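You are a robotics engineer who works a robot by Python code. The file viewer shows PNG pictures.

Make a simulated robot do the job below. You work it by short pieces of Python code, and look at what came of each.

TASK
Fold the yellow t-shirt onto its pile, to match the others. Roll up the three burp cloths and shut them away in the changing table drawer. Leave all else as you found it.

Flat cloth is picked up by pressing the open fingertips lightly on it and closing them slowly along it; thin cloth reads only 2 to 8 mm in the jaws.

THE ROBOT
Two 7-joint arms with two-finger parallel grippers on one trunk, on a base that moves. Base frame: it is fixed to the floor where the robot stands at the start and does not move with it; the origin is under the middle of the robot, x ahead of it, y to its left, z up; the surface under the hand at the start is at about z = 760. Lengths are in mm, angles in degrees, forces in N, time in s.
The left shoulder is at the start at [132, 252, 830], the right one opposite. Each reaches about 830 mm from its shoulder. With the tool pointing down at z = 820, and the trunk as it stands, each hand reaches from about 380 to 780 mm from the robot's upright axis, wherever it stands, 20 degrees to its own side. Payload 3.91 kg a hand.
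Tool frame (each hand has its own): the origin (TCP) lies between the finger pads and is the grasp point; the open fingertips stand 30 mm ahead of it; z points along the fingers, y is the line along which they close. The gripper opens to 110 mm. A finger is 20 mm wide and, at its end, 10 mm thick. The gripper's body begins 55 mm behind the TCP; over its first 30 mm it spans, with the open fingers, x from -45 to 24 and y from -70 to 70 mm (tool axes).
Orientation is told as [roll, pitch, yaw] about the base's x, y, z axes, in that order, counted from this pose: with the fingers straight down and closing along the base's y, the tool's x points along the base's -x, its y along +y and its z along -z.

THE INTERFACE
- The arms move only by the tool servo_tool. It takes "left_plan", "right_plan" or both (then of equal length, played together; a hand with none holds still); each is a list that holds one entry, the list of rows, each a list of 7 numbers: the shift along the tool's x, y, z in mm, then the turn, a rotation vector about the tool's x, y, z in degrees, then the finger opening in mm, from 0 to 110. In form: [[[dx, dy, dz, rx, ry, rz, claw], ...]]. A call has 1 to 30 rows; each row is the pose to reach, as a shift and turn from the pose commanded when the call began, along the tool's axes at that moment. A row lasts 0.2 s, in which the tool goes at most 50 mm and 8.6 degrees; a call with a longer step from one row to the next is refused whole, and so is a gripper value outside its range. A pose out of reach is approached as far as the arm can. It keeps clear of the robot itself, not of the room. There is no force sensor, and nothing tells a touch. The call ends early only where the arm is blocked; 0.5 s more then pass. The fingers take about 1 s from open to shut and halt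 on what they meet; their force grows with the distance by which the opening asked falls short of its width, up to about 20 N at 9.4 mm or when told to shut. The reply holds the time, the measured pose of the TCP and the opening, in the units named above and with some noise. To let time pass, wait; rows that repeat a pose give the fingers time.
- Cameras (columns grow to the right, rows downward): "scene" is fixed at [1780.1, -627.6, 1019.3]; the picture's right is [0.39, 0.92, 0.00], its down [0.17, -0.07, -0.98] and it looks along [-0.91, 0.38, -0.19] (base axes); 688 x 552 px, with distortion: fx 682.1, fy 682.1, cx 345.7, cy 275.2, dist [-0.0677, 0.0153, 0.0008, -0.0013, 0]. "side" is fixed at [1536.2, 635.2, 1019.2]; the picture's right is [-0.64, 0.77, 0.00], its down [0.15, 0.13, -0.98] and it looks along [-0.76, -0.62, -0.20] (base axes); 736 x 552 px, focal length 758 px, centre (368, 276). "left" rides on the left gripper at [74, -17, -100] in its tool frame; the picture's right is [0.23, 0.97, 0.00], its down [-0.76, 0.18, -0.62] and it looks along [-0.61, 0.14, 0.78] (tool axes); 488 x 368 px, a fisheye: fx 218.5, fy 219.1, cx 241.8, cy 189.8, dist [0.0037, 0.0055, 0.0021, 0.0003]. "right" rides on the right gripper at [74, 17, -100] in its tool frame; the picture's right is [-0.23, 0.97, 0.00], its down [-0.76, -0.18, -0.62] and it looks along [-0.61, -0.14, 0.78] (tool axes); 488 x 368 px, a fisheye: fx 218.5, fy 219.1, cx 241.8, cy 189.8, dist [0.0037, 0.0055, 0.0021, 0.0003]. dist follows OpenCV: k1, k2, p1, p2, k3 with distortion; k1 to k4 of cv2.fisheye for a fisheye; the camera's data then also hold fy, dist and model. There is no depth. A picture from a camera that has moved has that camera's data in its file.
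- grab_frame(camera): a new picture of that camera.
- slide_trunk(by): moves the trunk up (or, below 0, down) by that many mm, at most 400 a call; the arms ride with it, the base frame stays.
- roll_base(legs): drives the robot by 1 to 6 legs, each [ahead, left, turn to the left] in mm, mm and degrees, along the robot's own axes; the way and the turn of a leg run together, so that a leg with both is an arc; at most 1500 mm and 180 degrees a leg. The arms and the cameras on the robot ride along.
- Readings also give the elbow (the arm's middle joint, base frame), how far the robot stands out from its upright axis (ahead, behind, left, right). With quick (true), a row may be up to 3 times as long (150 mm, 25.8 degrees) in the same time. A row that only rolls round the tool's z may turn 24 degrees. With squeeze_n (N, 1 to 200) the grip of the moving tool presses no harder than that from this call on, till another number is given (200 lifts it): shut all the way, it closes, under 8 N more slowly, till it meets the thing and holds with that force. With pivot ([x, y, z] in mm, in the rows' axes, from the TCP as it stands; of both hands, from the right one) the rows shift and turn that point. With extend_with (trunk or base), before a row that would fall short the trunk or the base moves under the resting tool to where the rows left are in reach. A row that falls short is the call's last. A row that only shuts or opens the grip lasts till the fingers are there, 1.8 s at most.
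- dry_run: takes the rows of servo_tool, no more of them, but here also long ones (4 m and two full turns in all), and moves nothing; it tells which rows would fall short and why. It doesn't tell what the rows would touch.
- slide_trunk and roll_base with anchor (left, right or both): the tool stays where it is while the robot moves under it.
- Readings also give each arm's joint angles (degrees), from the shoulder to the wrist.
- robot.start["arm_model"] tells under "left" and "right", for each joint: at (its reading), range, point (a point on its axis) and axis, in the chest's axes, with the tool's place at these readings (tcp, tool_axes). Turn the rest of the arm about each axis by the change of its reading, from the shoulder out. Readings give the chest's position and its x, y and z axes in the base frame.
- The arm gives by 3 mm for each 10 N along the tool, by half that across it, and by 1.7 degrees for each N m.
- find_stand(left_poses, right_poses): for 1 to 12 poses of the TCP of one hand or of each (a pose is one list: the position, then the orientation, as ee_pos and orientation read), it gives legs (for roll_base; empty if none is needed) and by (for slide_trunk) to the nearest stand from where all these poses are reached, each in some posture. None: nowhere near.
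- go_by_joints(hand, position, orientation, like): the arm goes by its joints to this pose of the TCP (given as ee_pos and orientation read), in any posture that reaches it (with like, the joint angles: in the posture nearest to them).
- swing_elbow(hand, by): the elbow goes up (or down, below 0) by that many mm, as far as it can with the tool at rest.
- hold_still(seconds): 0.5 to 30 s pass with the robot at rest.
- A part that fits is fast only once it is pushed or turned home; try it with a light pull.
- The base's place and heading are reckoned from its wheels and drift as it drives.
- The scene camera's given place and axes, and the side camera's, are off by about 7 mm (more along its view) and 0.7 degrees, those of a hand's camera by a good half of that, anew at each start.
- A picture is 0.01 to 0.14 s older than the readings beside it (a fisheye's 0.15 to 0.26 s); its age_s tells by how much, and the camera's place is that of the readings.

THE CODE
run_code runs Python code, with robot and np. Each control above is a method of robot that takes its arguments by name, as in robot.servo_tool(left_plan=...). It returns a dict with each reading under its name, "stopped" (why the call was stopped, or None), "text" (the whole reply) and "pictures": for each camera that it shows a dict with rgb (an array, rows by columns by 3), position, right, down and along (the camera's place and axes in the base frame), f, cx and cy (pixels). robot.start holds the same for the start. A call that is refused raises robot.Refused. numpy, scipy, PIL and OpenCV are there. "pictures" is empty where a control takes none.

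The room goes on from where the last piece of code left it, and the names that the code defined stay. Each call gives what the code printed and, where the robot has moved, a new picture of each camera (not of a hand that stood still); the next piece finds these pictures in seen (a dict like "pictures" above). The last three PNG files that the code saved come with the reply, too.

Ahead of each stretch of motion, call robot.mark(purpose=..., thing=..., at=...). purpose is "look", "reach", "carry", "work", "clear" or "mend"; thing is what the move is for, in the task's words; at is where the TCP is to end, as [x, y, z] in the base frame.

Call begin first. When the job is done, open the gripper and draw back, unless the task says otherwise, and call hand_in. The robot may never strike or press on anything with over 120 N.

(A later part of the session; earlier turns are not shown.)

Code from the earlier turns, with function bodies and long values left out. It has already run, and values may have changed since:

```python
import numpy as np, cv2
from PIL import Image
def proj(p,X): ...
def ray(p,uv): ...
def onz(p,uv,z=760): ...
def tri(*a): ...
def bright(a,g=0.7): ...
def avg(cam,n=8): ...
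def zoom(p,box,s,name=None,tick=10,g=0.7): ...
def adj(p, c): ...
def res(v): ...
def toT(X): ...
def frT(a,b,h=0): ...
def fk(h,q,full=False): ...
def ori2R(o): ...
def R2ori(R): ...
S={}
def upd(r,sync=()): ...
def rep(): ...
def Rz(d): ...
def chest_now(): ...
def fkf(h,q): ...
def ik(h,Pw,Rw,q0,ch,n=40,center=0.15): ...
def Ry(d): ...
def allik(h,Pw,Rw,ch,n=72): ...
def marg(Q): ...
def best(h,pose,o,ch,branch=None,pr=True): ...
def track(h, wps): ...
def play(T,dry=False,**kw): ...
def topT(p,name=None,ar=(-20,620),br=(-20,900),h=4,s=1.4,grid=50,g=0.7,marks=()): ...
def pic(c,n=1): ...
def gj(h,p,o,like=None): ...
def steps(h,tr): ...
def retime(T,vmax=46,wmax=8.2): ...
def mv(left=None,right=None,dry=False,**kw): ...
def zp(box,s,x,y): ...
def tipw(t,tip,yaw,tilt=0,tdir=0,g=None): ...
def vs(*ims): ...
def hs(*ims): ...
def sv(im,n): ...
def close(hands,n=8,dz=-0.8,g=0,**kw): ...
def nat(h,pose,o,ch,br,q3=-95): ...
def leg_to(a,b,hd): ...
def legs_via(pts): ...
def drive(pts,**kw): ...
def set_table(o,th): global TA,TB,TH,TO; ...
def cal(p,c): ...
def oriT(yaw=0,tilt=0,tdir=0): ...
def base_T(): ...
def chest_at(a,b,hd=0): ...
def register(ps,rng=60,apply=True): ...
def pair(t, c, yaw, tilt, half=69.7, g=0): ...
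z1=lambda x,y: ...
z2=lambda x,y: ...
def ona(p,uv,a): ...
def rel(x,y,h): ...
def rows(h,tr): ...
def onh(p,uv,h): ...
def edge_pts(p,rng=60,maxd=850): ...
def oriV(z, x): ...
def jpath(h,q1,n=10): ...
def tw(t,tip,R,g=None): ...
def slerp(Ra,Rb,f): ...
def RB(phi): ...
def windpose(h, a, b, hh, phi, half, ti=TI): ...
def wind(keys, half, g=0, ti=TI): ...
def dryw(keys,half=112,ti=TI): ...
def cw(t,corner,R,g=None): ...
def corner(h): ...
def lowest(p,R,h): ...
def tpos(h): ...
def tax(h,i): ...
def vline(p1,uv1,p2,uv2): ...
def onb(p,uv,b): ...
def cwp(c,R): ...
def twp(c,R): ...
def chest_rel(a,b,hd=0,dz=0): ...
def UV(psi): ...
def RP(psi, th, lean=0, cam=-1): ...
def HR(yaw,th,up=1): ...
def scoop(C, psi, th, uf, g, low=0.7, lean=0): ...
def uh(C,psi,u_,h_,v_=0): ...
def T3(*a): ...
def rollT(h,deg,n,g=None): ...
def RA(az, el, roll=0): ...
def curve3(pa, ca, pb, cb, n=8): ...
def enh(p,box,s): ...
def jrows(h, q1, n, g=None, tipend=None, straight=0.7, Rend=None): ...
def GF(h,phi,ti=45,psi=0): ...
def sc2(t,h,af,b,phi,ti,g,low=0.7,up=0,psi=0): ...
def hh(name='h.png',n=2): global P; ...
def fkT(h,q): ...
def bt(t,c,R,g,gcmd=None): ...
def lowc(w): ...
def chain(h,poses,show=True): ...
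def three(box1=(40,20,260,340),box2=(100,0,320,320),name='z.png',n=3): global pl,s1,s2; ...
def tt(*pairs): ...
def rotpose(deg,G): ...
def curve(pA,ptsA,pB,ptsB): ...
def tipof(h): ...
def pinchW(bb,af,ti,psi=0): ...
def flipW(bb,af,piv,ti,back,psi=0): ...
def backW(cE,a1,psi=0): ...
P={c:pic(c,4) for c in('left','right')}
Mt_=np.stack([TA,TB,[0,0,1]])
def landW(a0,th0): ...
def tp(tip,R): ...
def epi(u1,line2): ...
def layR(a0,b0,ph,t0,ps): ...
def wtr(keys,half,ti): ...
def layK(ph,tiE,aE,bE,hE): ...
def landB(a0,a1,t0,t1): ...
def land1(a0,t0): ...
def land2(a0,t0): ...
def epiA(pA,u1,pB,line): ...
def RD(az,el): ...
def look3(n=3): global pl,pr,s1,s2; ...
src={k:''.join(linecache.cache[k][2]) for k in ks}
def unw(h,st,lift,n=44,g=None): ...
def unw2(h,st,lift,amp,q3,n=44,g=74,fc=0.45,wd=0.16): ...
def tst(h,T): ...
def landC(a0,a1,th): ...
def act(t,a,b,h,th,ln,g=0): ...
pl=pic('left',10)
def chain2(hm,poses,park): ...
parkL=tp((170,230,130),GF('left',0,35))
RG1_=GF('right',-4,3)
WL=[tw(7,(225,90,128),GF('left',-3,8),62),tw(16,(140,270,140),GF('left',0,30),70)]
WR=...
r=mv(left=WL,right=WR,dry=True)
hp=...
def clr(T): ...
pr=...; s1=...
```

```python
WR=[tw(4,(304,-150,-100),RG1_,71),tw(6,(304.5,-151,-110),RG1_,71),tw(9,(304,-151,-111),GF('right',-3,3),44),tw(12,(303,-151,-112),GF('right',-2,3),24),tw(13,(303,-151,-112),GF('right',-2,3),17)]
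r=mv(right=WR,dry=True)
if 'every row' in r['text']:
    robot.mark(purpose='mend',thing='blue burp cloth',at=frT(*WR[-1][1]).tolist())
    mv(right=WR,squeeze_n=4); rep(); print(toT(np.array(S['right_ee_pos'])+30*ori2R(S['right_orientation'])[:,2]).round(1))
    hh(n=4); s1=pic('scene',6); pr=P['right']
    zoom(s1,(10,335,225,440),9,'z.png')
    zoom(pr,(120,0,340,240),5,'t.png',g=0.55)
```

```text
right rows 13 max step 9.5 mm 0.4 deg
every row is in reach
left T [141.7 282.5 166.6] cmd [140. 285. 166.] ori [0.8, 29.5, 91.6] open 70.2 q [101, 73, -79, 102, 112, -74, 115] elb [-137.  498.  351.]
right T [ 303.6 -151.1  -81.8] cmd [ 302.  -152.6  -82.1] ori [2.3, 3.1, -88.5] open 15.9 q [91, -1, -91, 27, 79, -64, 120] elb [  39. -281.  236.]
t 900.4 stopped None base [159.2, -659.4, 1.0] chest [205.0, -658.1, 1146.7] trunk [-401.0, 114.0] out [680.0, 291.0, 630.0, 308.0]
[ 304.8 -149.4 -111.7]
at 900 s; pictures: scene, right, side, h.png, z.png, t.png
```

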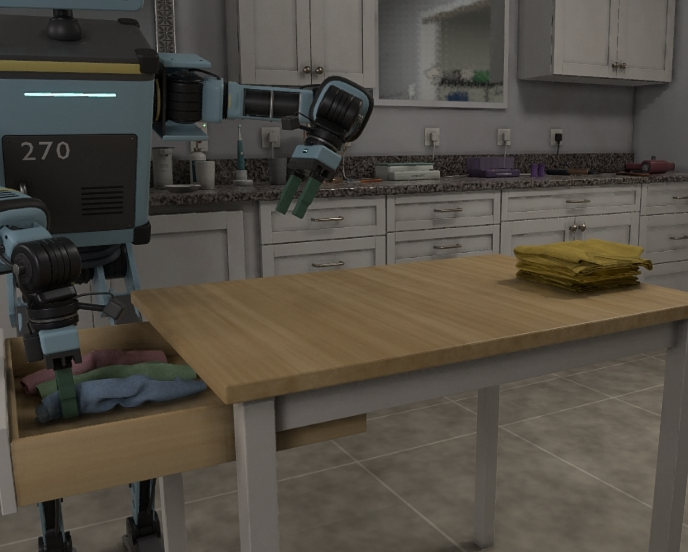

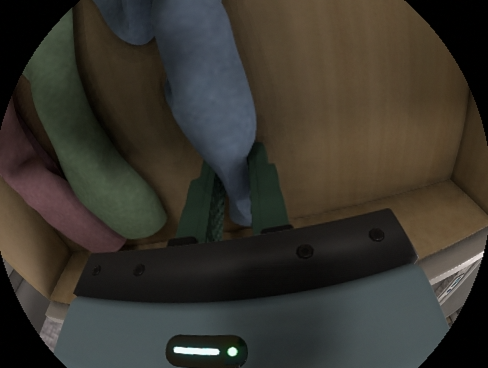

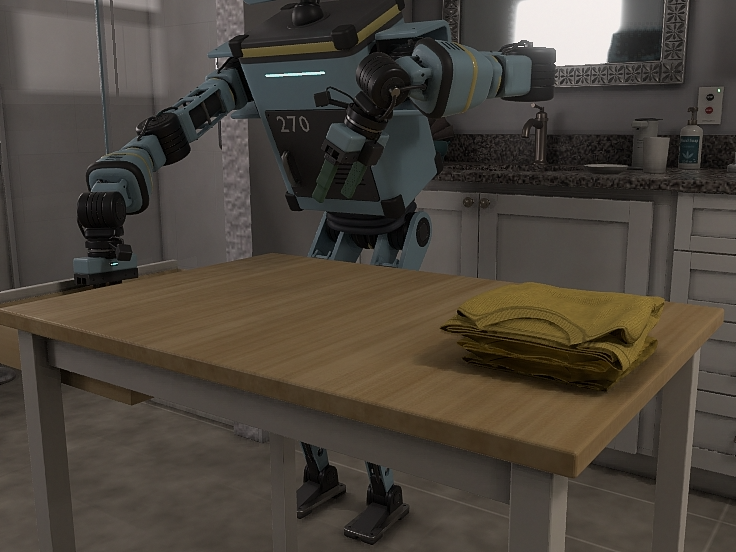

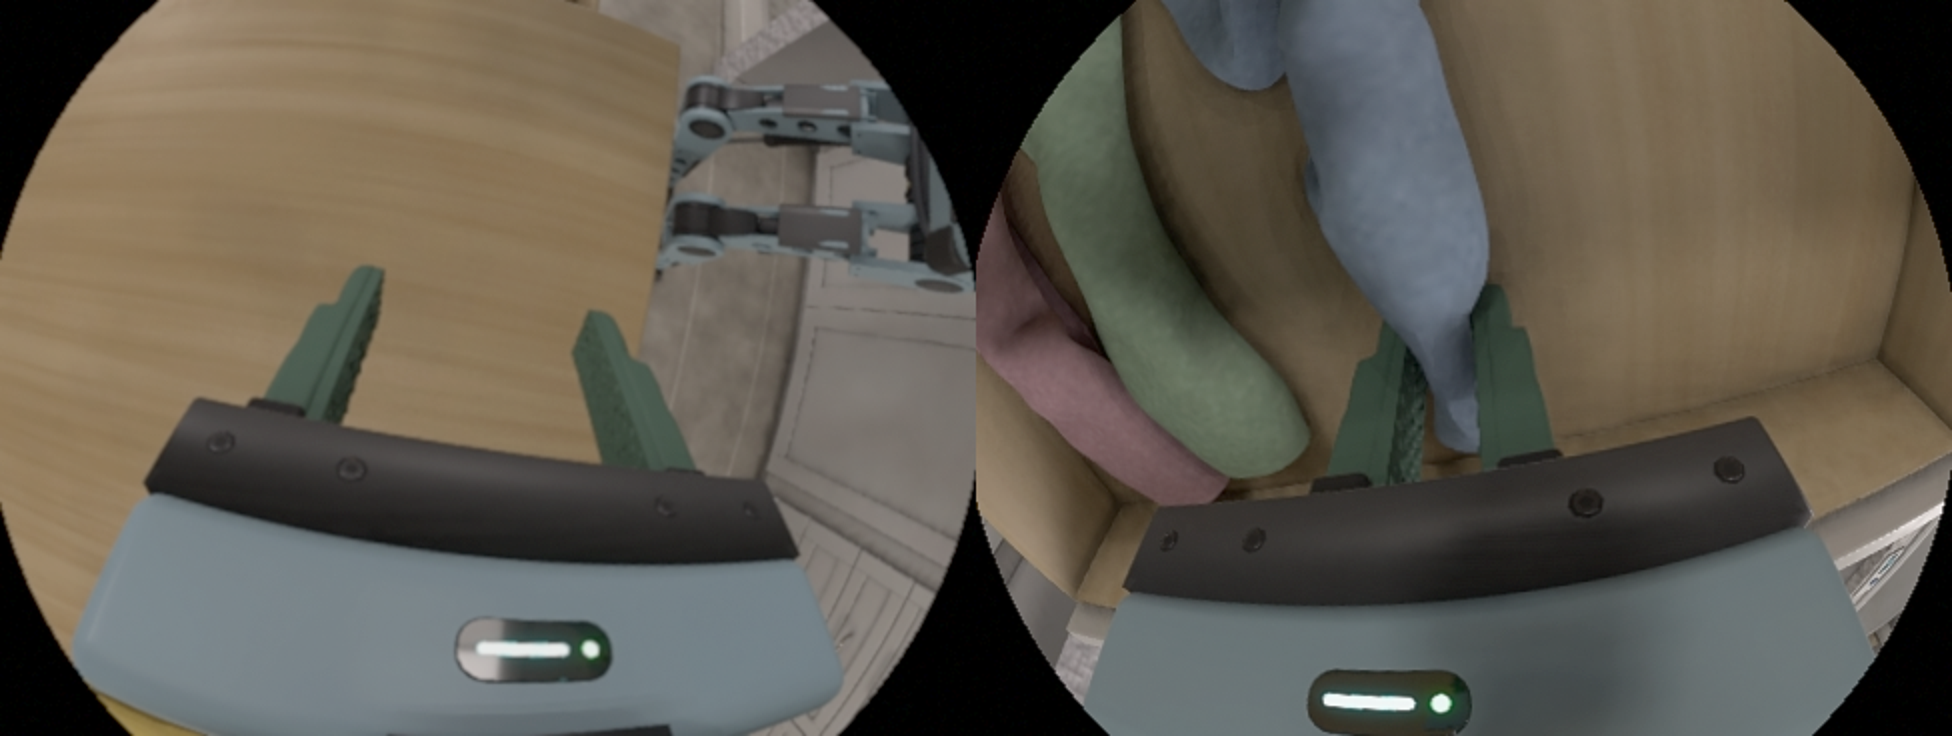

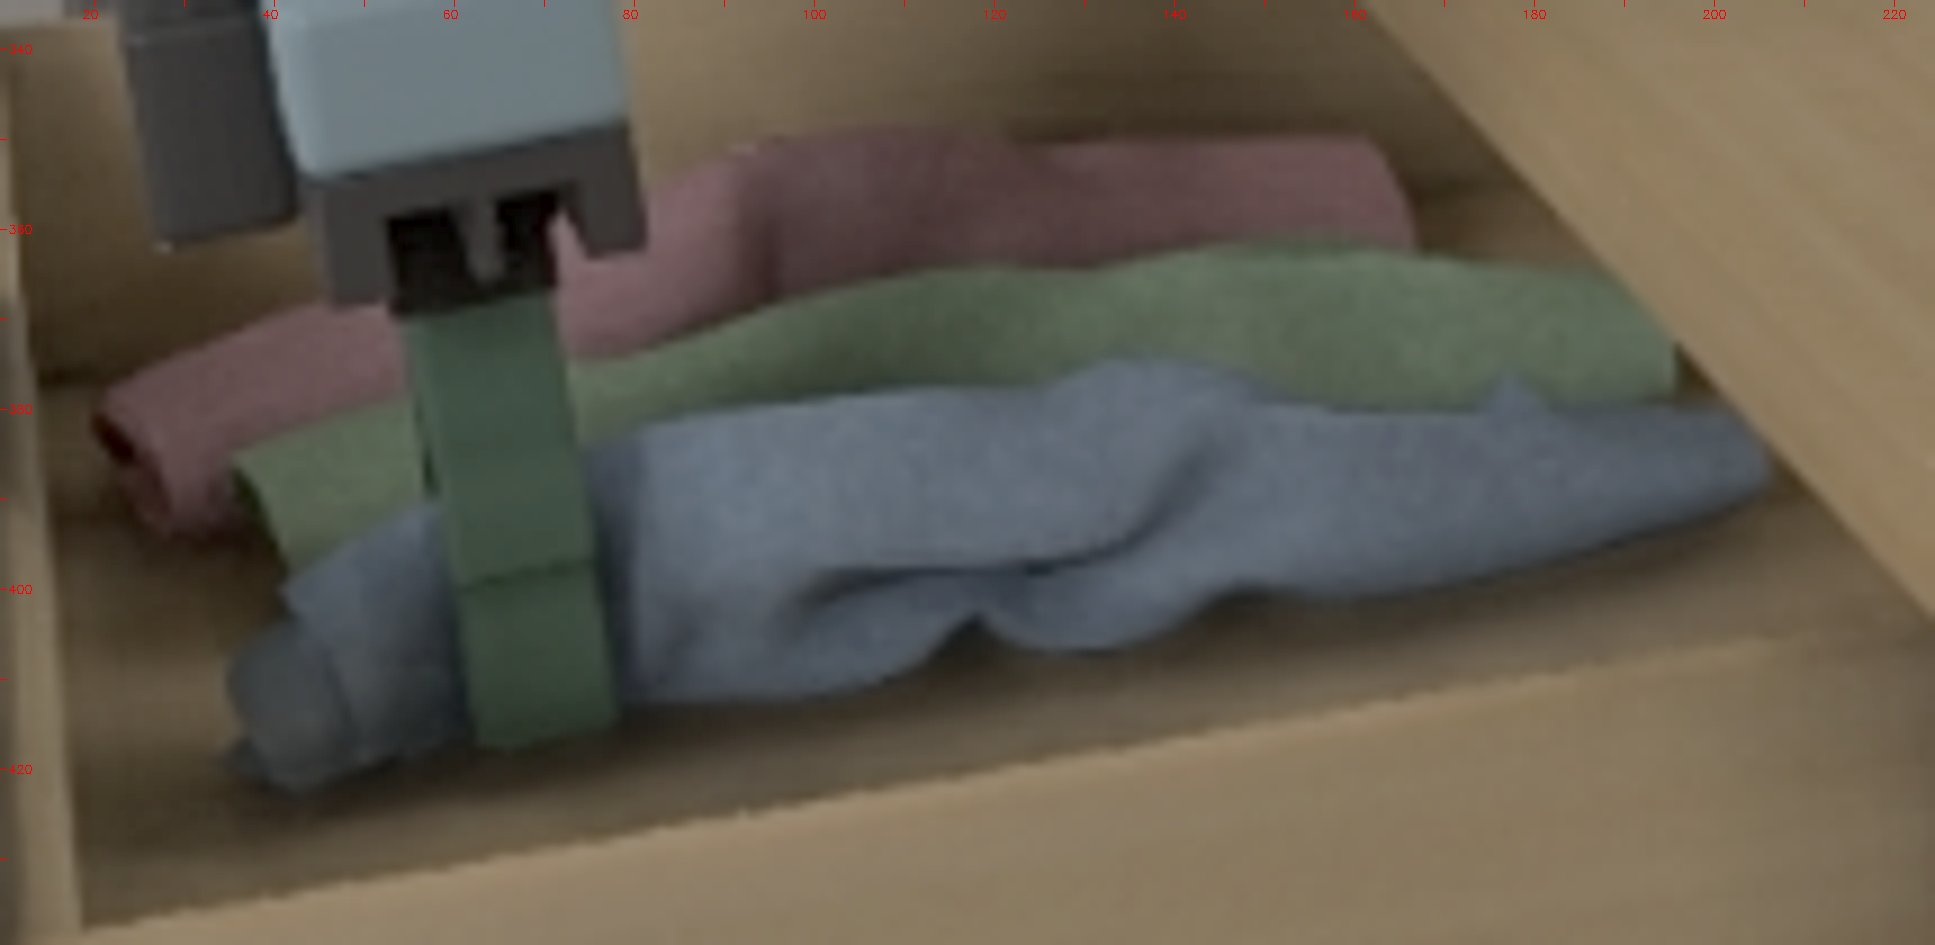

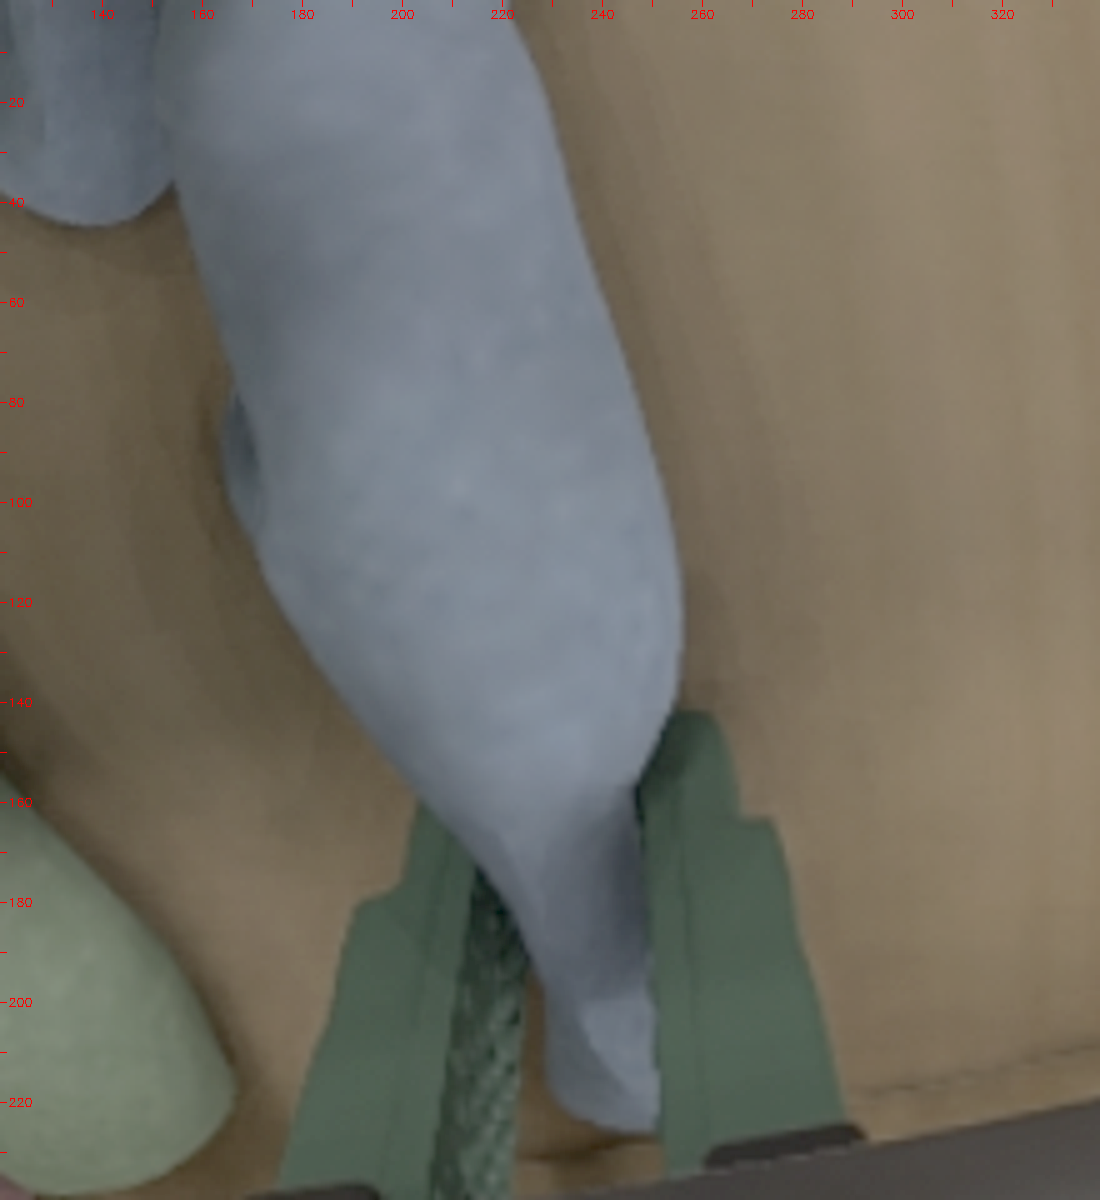

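```python
RG2_=GF('right',-6,42,7); z2=Mt_@RG2_[:,2]; tip2=np.array([286,14,-103.])
WR=[tw(3,(313,-151,-110),GF('right',-6,3),38),tw(6,(315,-151,-84),GF('right',-6,3),44),tw(9,(308,-140,-52),GF('right',-6,10,1),52),tw(14,(290,-88,-22),GF('right',-6,30,5),64),tw(18,tuple(tip2-z2*72),RG2_,68)]
r=mv(right=WR,dry=True); print(clr(track('right',WR+[tw(24,tuple(tip2),RG2_,68)])),tip2-z2*72)
if 'every row' in r['text']:
    robot.mark(purpose='mend',thing='blue burp cloth',at=frT(*twp(tuple(tip2),RG2_)).tolist())
    mv(right=WR,squeeze_n=200); rep(); print(toT(np.array(S['right_ee_pos'])+30*ori2R(S['right_orientation'])[:,2]).round(1))
    hh(n=4); s1=pic('scene',6); pr=P['right']
    zoom(s1,(10,335,225,440),9,'z.png')
    topT(pr,'t.png',ar=(190,390),br=(-230,100),s=4,h=-106,grid=25)
```

```text
right rows 18 max step 18.0 mm 4.6 deg
every row is in reach
{'table': np.float64(18.0), 'wall': np.float64(22.0), 'panel': np.float64(28.0)} [286.3 -34.5 -49.8]
left T [141.7 282.3 166.8] cmd [140. 285. 166.] ori [0.8, 29.5, 91.6] open 70.2 q [102, 73, -81, 102, 112, -74, 114] elb [-140.  496.  352.]
right T [285.5 -52.6 -27. ] cmd [286.5 -54.7 -27.6] ori [8.5, 41.5, -76.2] open 67.8 q [85, 5, -73, 39, 103, -56, 95] elb [  31. -321.  213.]
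t 904.5 stopped None base [159.1, -659.5, 1.0] chest [205.0, -658.2, 1147.8] trunk [-401.0, 114.0] out [669.0, 290.0, 629.0, 331.0]
[285.5 -32.4 -49.2]
at 905 s; pictures: scene, right, side, h.png, z.png, t.png
```

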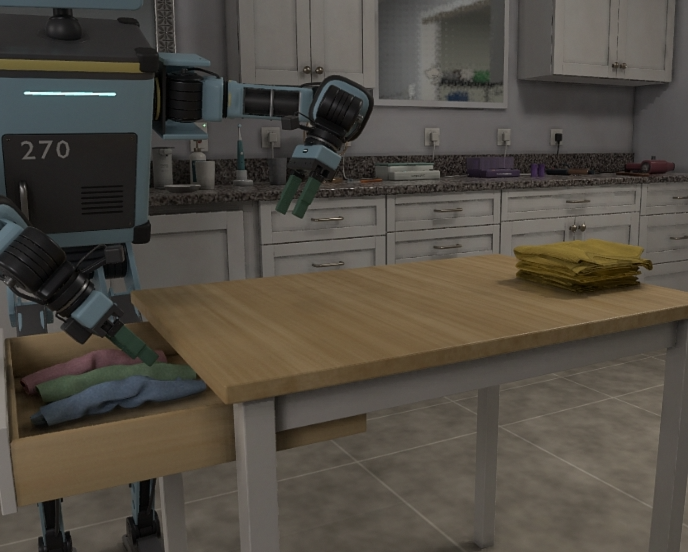

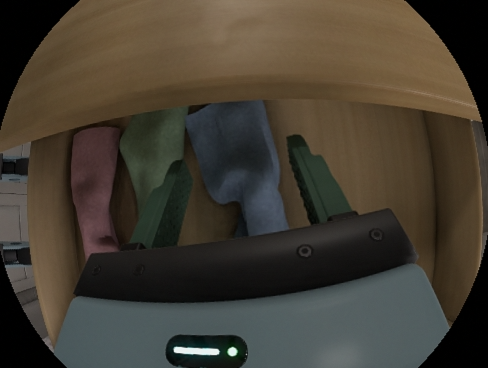

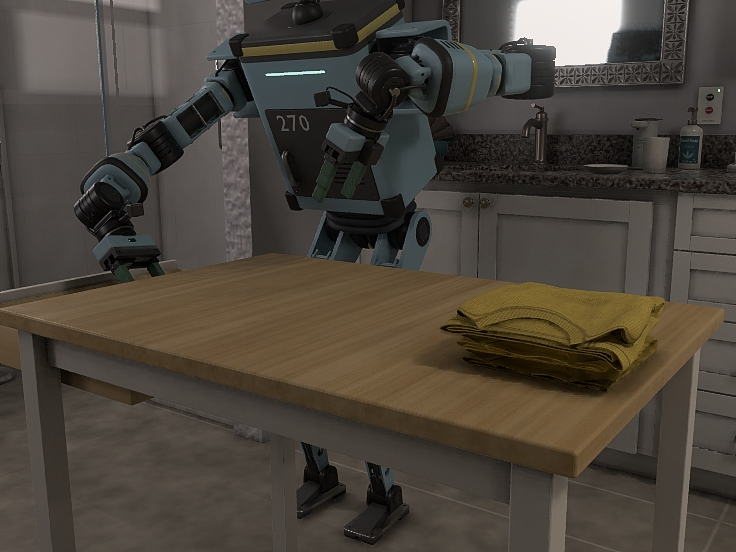

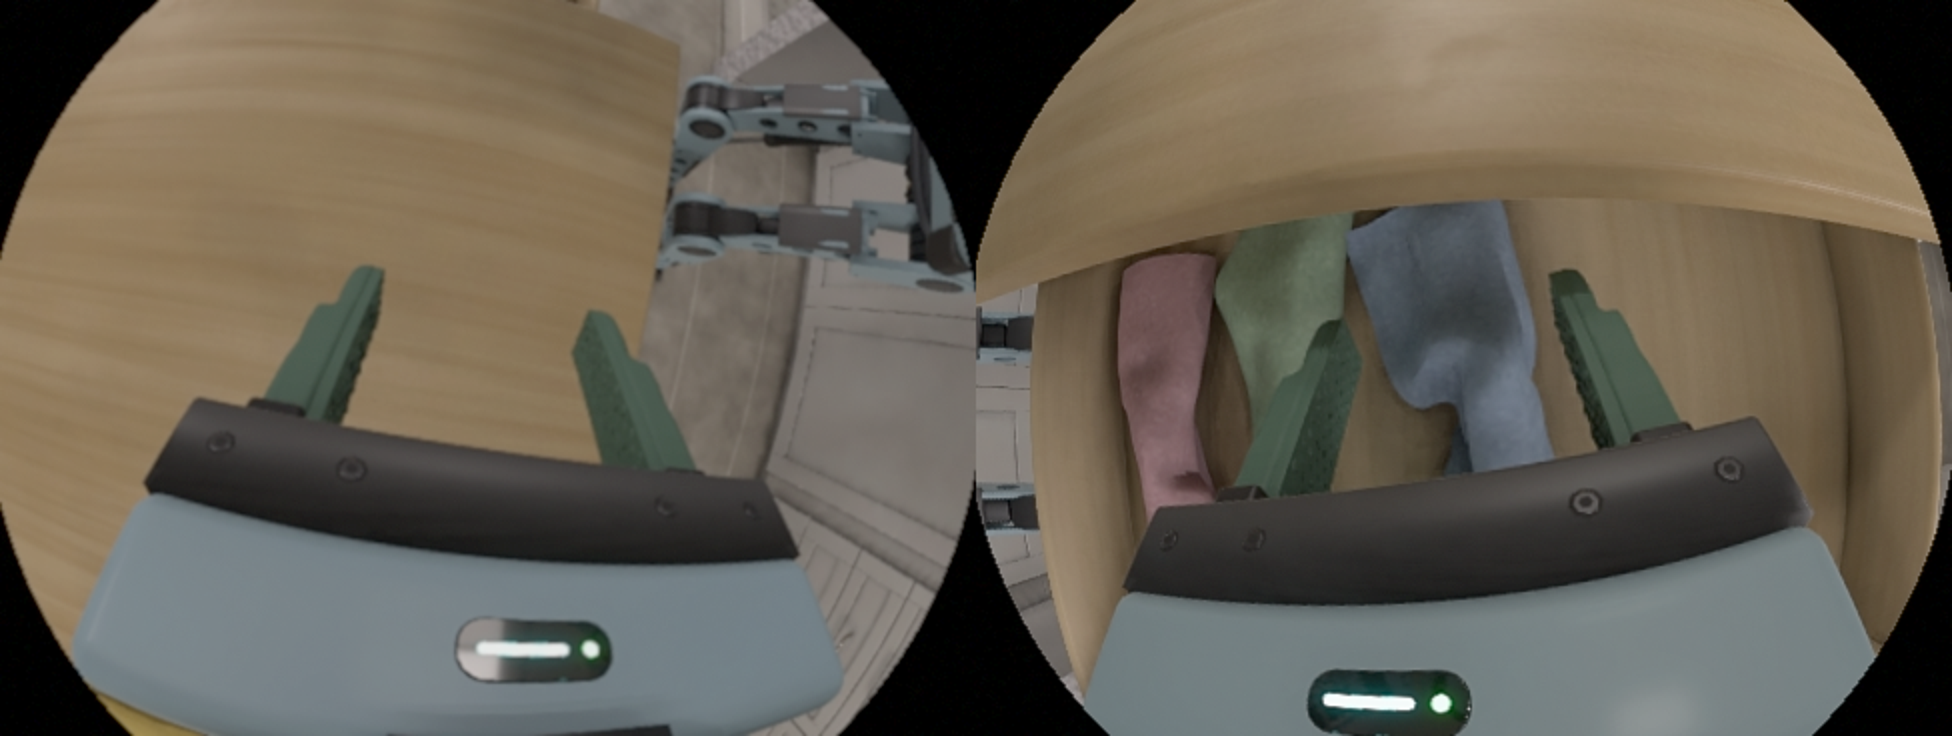

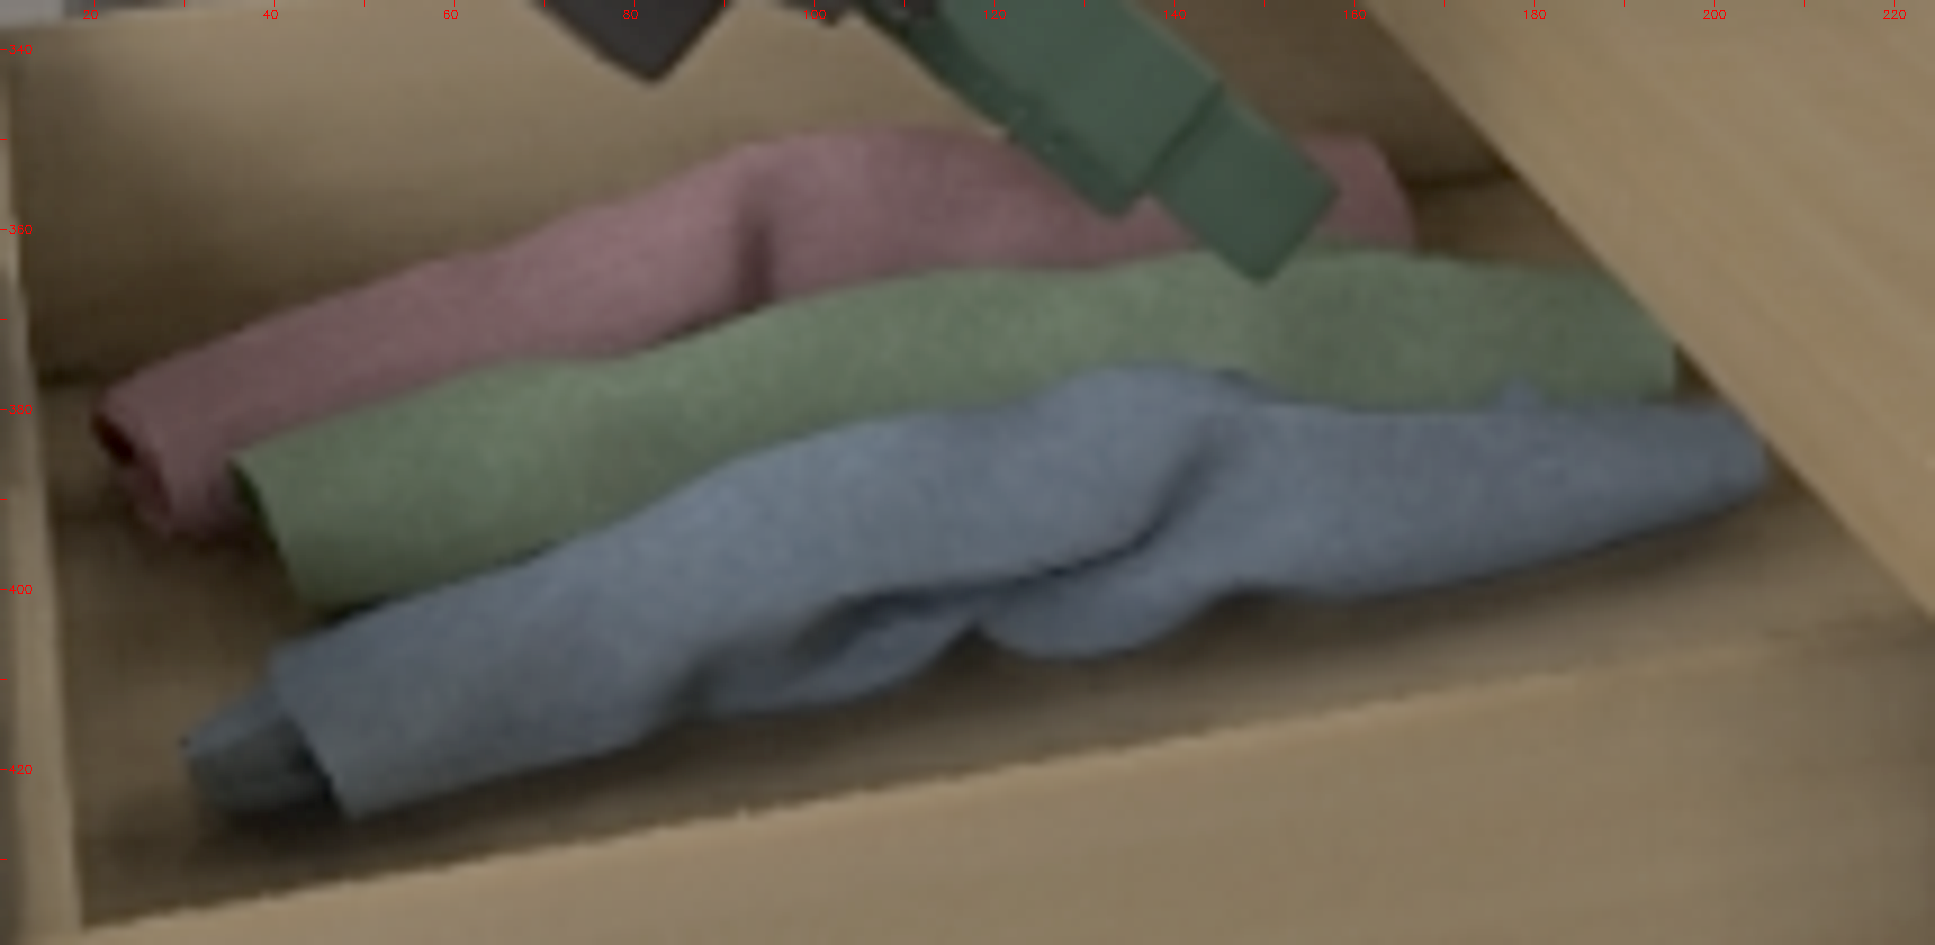

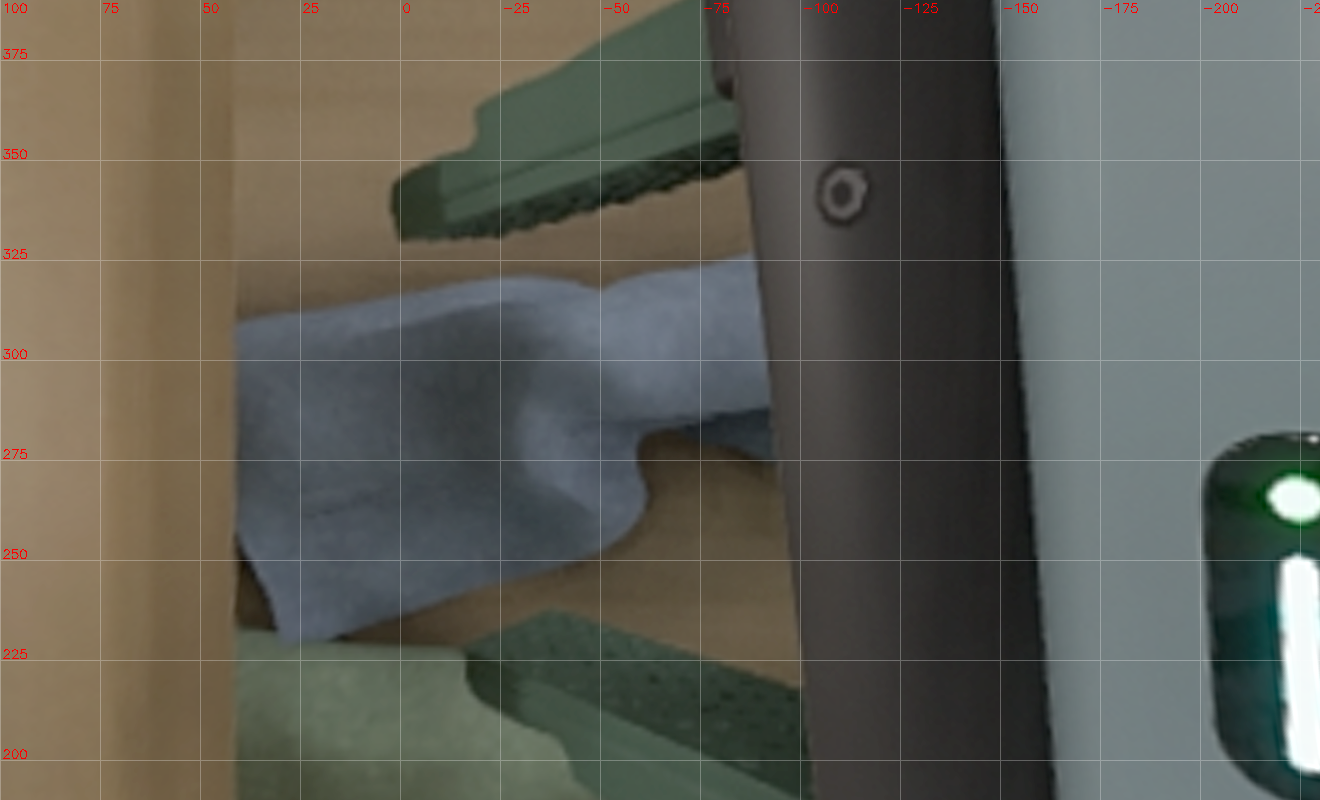

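```python
import inspect
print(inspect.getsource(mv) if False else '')
ks=sorted([k for k in src.keys()]) if 'src' in globals() else []
print(ks[-8:])
for k in ks[-3:]:
    print('-----',k); print(src[k])
rep()
```

```text
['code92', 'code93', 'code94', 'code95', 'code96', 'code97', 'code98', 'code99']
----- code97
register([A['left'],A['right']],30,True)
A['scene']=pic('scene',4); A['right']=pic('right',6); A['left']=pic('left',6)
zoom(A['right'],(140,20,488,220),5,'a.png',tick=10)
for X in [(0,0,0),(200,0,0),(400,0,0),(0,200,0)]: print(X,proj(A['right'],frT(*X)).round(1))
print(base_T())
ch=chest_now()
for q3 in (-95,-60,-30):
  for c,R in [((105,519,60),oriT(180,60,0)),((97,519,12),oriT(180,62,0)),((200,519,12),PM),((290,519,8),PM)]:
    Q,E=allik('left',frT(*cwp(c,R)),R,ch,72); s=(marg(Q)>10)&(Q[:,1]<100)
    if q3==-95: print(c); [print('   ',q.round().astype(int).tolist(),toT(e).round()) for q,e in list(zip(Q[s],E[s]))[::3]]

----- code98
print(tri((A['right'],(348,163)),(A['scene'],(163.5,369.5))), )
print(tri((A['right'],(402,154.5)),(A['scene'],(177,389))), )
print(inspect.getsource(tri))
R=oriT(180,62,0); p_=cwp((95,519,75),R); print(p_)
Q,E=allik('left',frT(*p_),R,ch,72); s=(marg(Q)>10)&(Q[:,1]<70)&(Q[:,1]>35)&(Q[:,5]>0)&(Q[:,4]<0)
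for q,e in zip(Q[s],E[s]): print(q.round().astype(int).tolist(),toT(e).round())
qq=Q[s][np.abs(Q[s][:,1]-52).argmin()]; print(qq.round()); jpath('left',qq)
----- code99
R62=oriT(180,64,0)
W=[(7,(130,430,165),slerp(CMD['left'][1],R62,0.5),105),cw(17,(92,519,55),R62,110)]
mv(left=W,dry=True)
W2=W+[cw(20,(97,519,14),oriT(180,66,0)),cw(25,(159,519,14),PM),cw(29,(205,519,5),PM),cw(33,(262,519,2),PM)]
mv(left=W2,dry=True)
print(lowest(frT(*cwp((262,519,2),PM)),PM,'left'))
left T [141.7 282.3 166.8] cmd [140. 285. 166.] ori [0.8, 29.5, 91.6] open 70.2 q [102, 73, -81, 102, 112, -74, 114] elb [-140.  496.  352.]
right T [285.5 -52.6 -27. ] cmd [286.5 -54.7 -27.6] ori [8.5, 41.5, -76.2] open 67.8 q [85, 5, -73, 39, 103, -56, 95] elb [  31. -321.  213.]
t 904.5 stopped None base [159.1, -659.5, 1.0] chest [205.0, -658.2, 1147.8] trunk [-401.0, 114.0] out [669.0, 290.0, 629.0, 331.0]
at 905 s; pictures: none, as the robot has not moved
```

```python
s1=pic('scene',8); s2=pic('side',8); r1=pic('right',8)
zoom(s1,(10,335,225,440),6,'a.png')
zoom(r1,(0,0,488,368),2.5,'b.png')
```

```text
Traceback (most recent call last):
  File "code358", line 3, in <module>
    zoom(r1,(0,0,488,368),2.5,'b.png')
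    ~~~~^^^^^^^^^^^^^^^^^^^^^^^^^^^^^^
  File "code4", line 11, in zoom
    im=Image.fromarray(img).crop(box); im=im.resize((im.width*s,im.height*s),Image.BICUBIC)
                                          ~~~~~~~~~^^^^^^^^^^^^^^^^^^^^^^^^^^^^^^^^^^^^^^^^
TypeError: 'float' object cannot be interpreted as an integer
at 905 s; pictures: a.png
```

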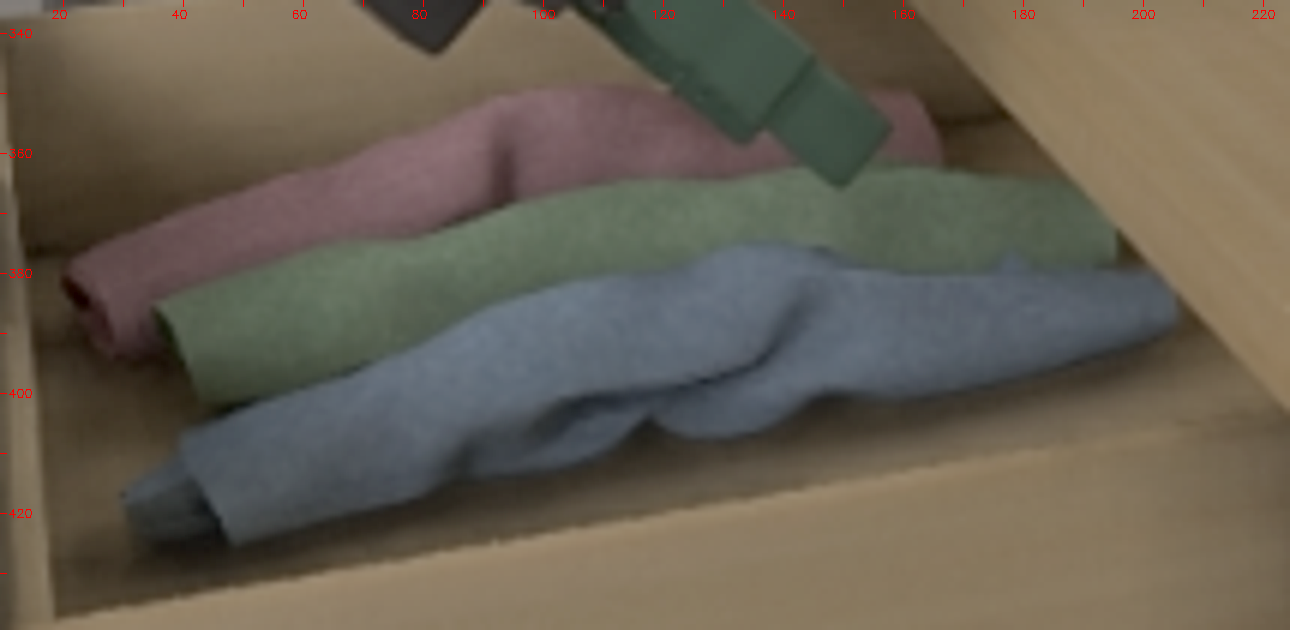

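```python
import linecache,re
ks=sorted([k for k in linecache.cache if re.fullmatch(r'code\d+',k)],key=lambda k:int(k[4:]))
src={k:''.join(linecache.cache[k][2]) for k in ks}
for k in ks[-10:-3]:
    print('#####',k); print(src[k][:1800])
zoom(r1,(0,0,488,368),3,'b.png')
```

```text
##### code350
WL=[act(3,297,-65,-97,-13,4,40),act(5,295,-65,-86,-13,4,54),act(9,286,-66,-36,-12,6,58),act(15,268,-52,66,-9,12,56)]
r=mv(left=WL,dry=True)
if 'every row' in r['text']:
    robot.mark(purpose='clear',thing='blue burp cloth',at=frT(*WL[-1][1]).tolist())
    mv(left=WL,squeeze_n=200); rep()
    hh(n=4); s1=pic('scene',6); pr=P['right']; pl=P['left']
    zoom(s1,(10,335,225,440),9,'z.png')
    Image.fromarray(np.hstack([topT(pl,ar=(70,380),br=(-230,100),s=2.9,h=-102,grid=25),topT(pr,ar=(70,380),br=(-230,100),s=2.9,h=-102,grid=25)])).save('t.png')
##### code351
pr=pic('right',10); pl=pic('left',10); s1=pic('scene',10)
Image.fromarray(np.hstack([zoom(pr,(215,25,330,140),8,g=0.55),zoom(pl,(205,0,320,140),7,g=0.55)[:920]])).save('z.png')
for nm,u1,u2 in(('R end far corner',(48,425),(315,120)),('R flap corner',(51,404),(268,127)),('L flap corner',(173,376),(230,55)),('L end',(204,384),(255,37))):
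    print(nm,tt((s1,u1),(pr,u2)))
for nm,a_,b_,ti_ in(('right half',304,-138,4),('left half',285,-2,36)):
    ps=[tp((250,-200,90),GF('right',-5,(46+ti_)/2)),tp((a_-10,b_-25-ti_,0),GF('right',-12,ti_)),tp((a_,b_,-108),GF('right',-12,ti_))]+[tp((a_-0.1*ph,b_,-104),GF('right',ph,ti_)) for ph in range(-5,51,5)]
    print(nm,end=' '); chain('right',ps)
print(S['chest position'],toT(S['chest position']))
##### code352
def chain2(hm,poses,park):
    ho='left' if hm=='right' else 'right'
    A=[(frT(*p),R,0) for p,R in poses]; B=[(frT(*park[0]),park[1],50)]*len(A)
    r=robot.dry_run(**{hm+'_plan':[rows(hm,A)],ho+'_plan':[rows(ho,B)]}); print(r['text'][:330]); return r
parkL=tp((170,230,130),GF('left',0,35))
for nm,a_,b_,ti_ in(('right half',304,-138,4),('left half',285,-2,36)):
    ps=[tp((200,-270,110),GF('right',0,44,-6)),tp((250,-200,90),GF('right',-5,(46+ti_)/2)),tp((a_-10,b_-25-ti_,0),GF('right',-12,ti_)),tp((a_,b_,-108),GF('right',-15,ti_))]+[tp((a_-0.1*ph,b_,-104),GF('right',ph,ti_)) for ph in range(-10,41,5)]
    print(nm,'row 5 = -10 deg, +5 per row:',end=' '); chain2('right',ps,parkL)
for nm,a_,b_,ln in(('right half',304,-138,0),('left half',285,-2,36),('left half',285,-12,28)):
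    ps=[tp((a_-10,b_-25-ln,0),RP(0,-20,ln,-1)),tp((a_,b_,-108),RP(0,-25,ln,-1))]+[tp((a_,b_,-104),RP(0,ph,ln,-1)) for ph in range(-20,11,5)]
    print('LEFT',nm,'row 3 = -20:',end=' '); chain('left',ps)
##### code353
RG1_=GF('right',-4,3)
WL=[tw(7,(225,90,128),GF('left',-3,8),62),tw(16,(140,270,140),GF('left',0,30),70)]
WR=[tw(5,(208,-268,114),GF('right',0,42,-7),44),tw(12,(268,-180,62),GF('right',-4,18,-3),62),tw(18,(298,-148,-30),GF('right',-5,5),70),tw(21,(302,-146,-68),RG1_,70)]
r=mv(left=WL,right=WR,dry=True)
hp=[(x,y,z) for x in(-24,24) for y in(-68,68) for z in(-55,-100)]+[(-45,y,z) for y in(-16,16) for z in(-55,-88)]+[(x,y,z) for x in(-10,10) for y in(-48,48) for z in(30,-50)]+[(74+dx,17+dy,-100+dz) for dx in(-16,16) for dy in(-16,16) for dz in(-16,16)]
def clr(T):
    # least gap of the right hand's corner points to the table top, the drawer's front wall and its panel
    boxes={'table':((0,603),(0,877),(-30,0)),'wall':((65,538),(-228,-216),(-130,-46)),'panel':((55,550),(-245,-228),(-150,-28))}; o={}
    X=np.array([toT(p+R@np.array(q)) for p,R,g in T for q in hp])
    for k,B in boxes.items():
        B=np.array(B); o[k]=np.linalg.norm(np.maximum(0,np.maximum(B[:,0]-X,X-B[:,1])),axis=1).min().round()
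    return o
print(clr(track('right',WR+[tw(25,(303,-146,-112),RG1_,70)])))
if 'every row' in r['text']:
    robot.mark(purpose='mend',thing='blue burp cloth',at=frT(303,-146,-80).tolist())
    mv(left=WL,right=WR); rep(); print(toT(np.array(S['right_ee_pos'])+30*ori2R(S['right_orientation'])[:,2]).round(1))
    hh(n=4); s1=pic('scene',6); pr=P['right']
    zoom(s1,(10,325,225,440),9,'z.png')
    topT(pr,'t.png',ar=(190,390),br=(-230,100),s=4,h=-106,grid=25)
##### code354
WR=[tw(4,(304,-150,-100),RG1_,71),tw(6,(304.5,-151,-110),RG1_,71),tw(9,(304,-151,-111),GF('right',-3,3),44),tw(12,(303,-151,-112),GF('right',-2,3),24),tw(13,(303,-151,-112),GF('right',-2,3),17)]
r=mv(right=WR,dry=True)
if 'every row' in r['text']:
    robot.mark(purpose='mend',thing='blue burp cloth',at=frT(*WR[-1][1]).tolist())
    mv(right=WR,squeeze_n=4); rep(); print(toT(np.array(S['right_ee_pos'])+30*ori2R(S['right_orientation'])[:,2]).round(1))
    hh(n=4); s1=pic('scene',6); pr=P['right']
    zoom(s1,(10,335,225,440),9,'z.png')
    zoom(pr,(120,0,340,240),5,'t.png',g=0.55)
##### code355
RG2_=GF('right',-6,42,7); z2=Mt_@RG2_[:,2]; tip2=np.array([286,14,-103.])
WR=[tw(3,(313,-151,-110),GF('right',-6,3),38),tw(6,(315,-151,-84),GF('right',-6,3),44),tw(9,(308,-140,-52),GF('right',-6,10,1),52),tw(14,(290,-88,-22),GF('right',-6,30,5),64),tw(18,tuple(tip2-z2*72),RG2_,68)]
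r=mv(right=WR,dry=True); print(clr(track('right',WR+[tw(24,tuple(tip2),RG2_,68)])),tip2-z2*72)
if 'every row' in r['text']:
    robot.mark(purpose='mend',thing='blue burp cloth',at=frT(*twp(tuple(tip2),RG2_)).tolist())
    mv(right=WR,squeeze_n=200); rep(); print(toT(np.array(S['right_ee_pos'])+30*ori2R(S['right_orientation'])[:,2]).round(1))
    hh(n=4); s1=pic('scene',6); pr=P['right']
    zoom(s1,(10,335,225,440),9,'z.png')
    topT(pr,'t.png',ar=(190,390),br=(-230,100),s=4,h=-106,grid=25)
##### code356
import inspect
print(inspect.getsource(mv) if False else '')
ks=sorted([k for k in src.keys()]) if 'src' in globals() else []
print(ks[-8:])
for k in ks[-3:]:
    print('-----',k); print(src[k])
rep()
at 905 s; pictures: b.png
```

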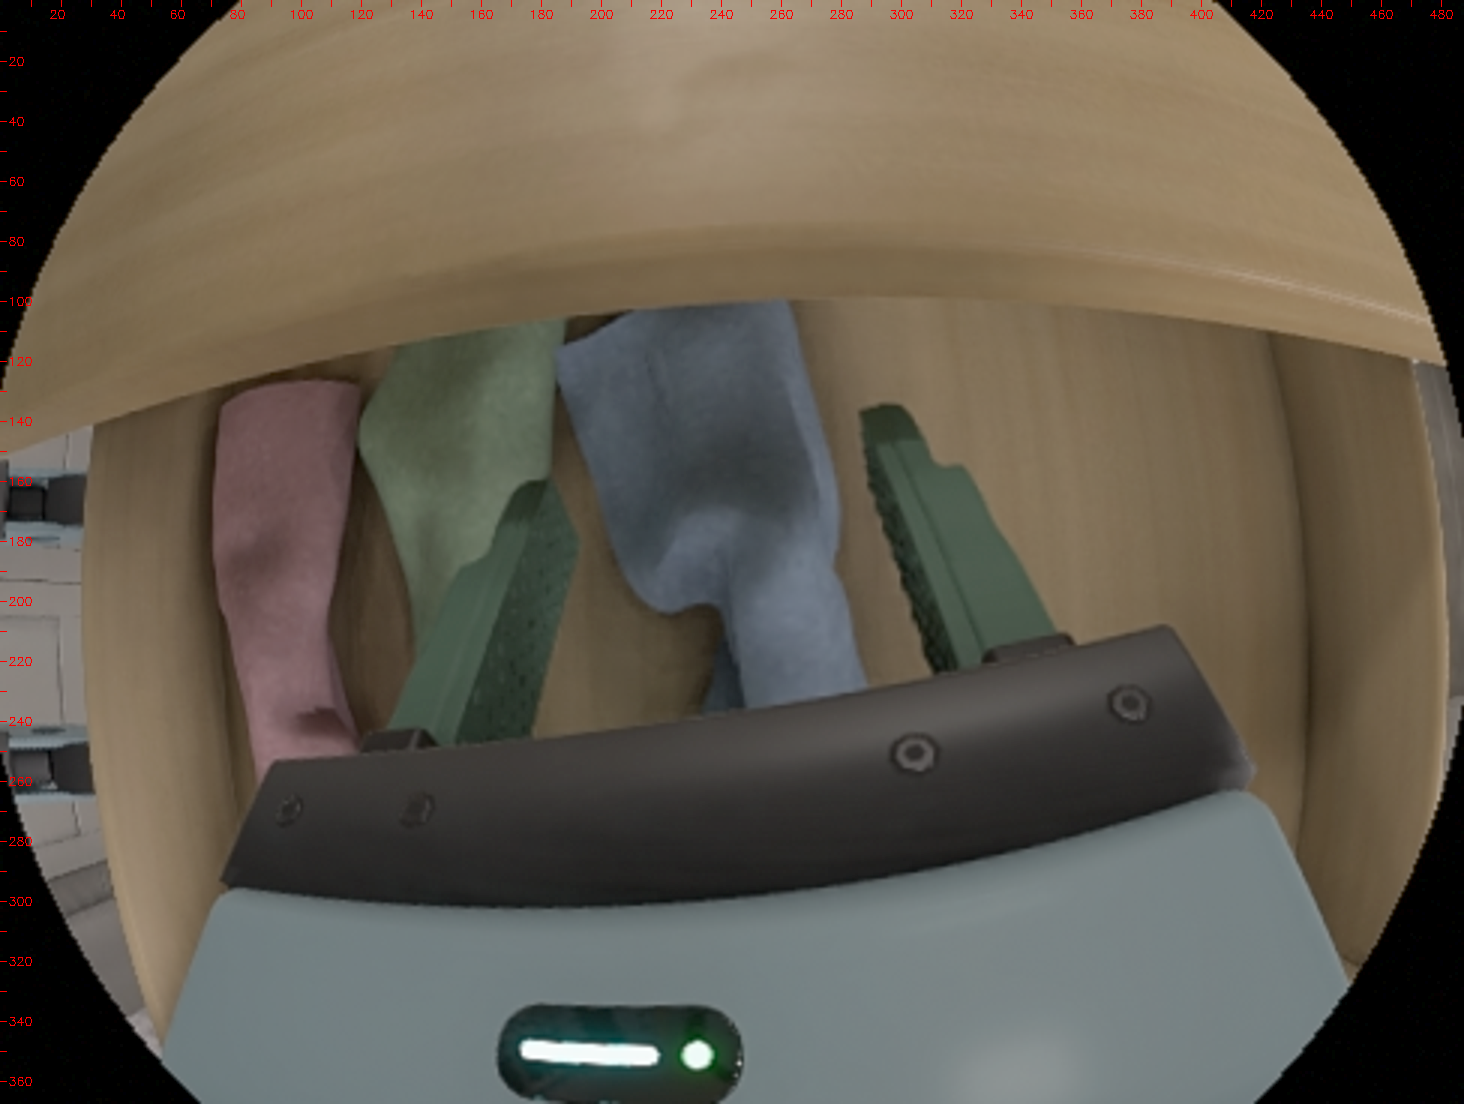

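```python
RG3_=GF('right',-4,42,7)
WR=[tw(5,tuple(tip2-z2*12),RG2_,70),tw(7,tuple(tip2),RG2_,70),tw(10,tuple(tip2+np.array([1,0,-1.])),GF('right',-5,42,7),44),tw(13,tuple(tip2+np.array([3,0,-1.5])),RG3_,24),tw(14,tuple(tip2+np.array([4,0,-1.5])),RG3_,17)]
r=mv(right=WR,dry=True); print(clr(track('right',WR)))
print(lowest(frT(*WR[-1][1]),RG3_,'right'))
if 'every row' in r['text']:
    robot.mark(purpose='mend',thing='blue burp cloth',at=frT(*WR[-1][1]).tolist())
    mv(right=WR,squeeze_n=4); rep(); print(toT(np.array(S['right_ee_pos'])+30*ori2R(S['right_orientation'])[:,2]).round(1))
    s1=pic('scene',6); pr=pic('right',6)
    zoom(s1,(10,335,225,440),9,'z.png')
    zoom(pr,(100,20,380,260),5,'t.png',g=0.55)
```

```text
right rows 14 max step 14.5 mm 0.4 deg
right hand would fall short: row 4, 5, 6, 7, 8, 9, 10, 11, 12, 13, 14 (row 4: the arm is stretched; short by 7.0 mm and 0.0 degrees; the last pose is in reach with the trunk moved by -150.0 mm; with extend_with the robot looks for a place from which the rows are in reach)
{'table': np.float64(17.0), 'wall': np.float64(86.0), 'panel': np.float64(89.0)}
(array([ 279.,    5., -112.]), (-10, -12, 30))
at 905 s; pictures: scene, side
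```

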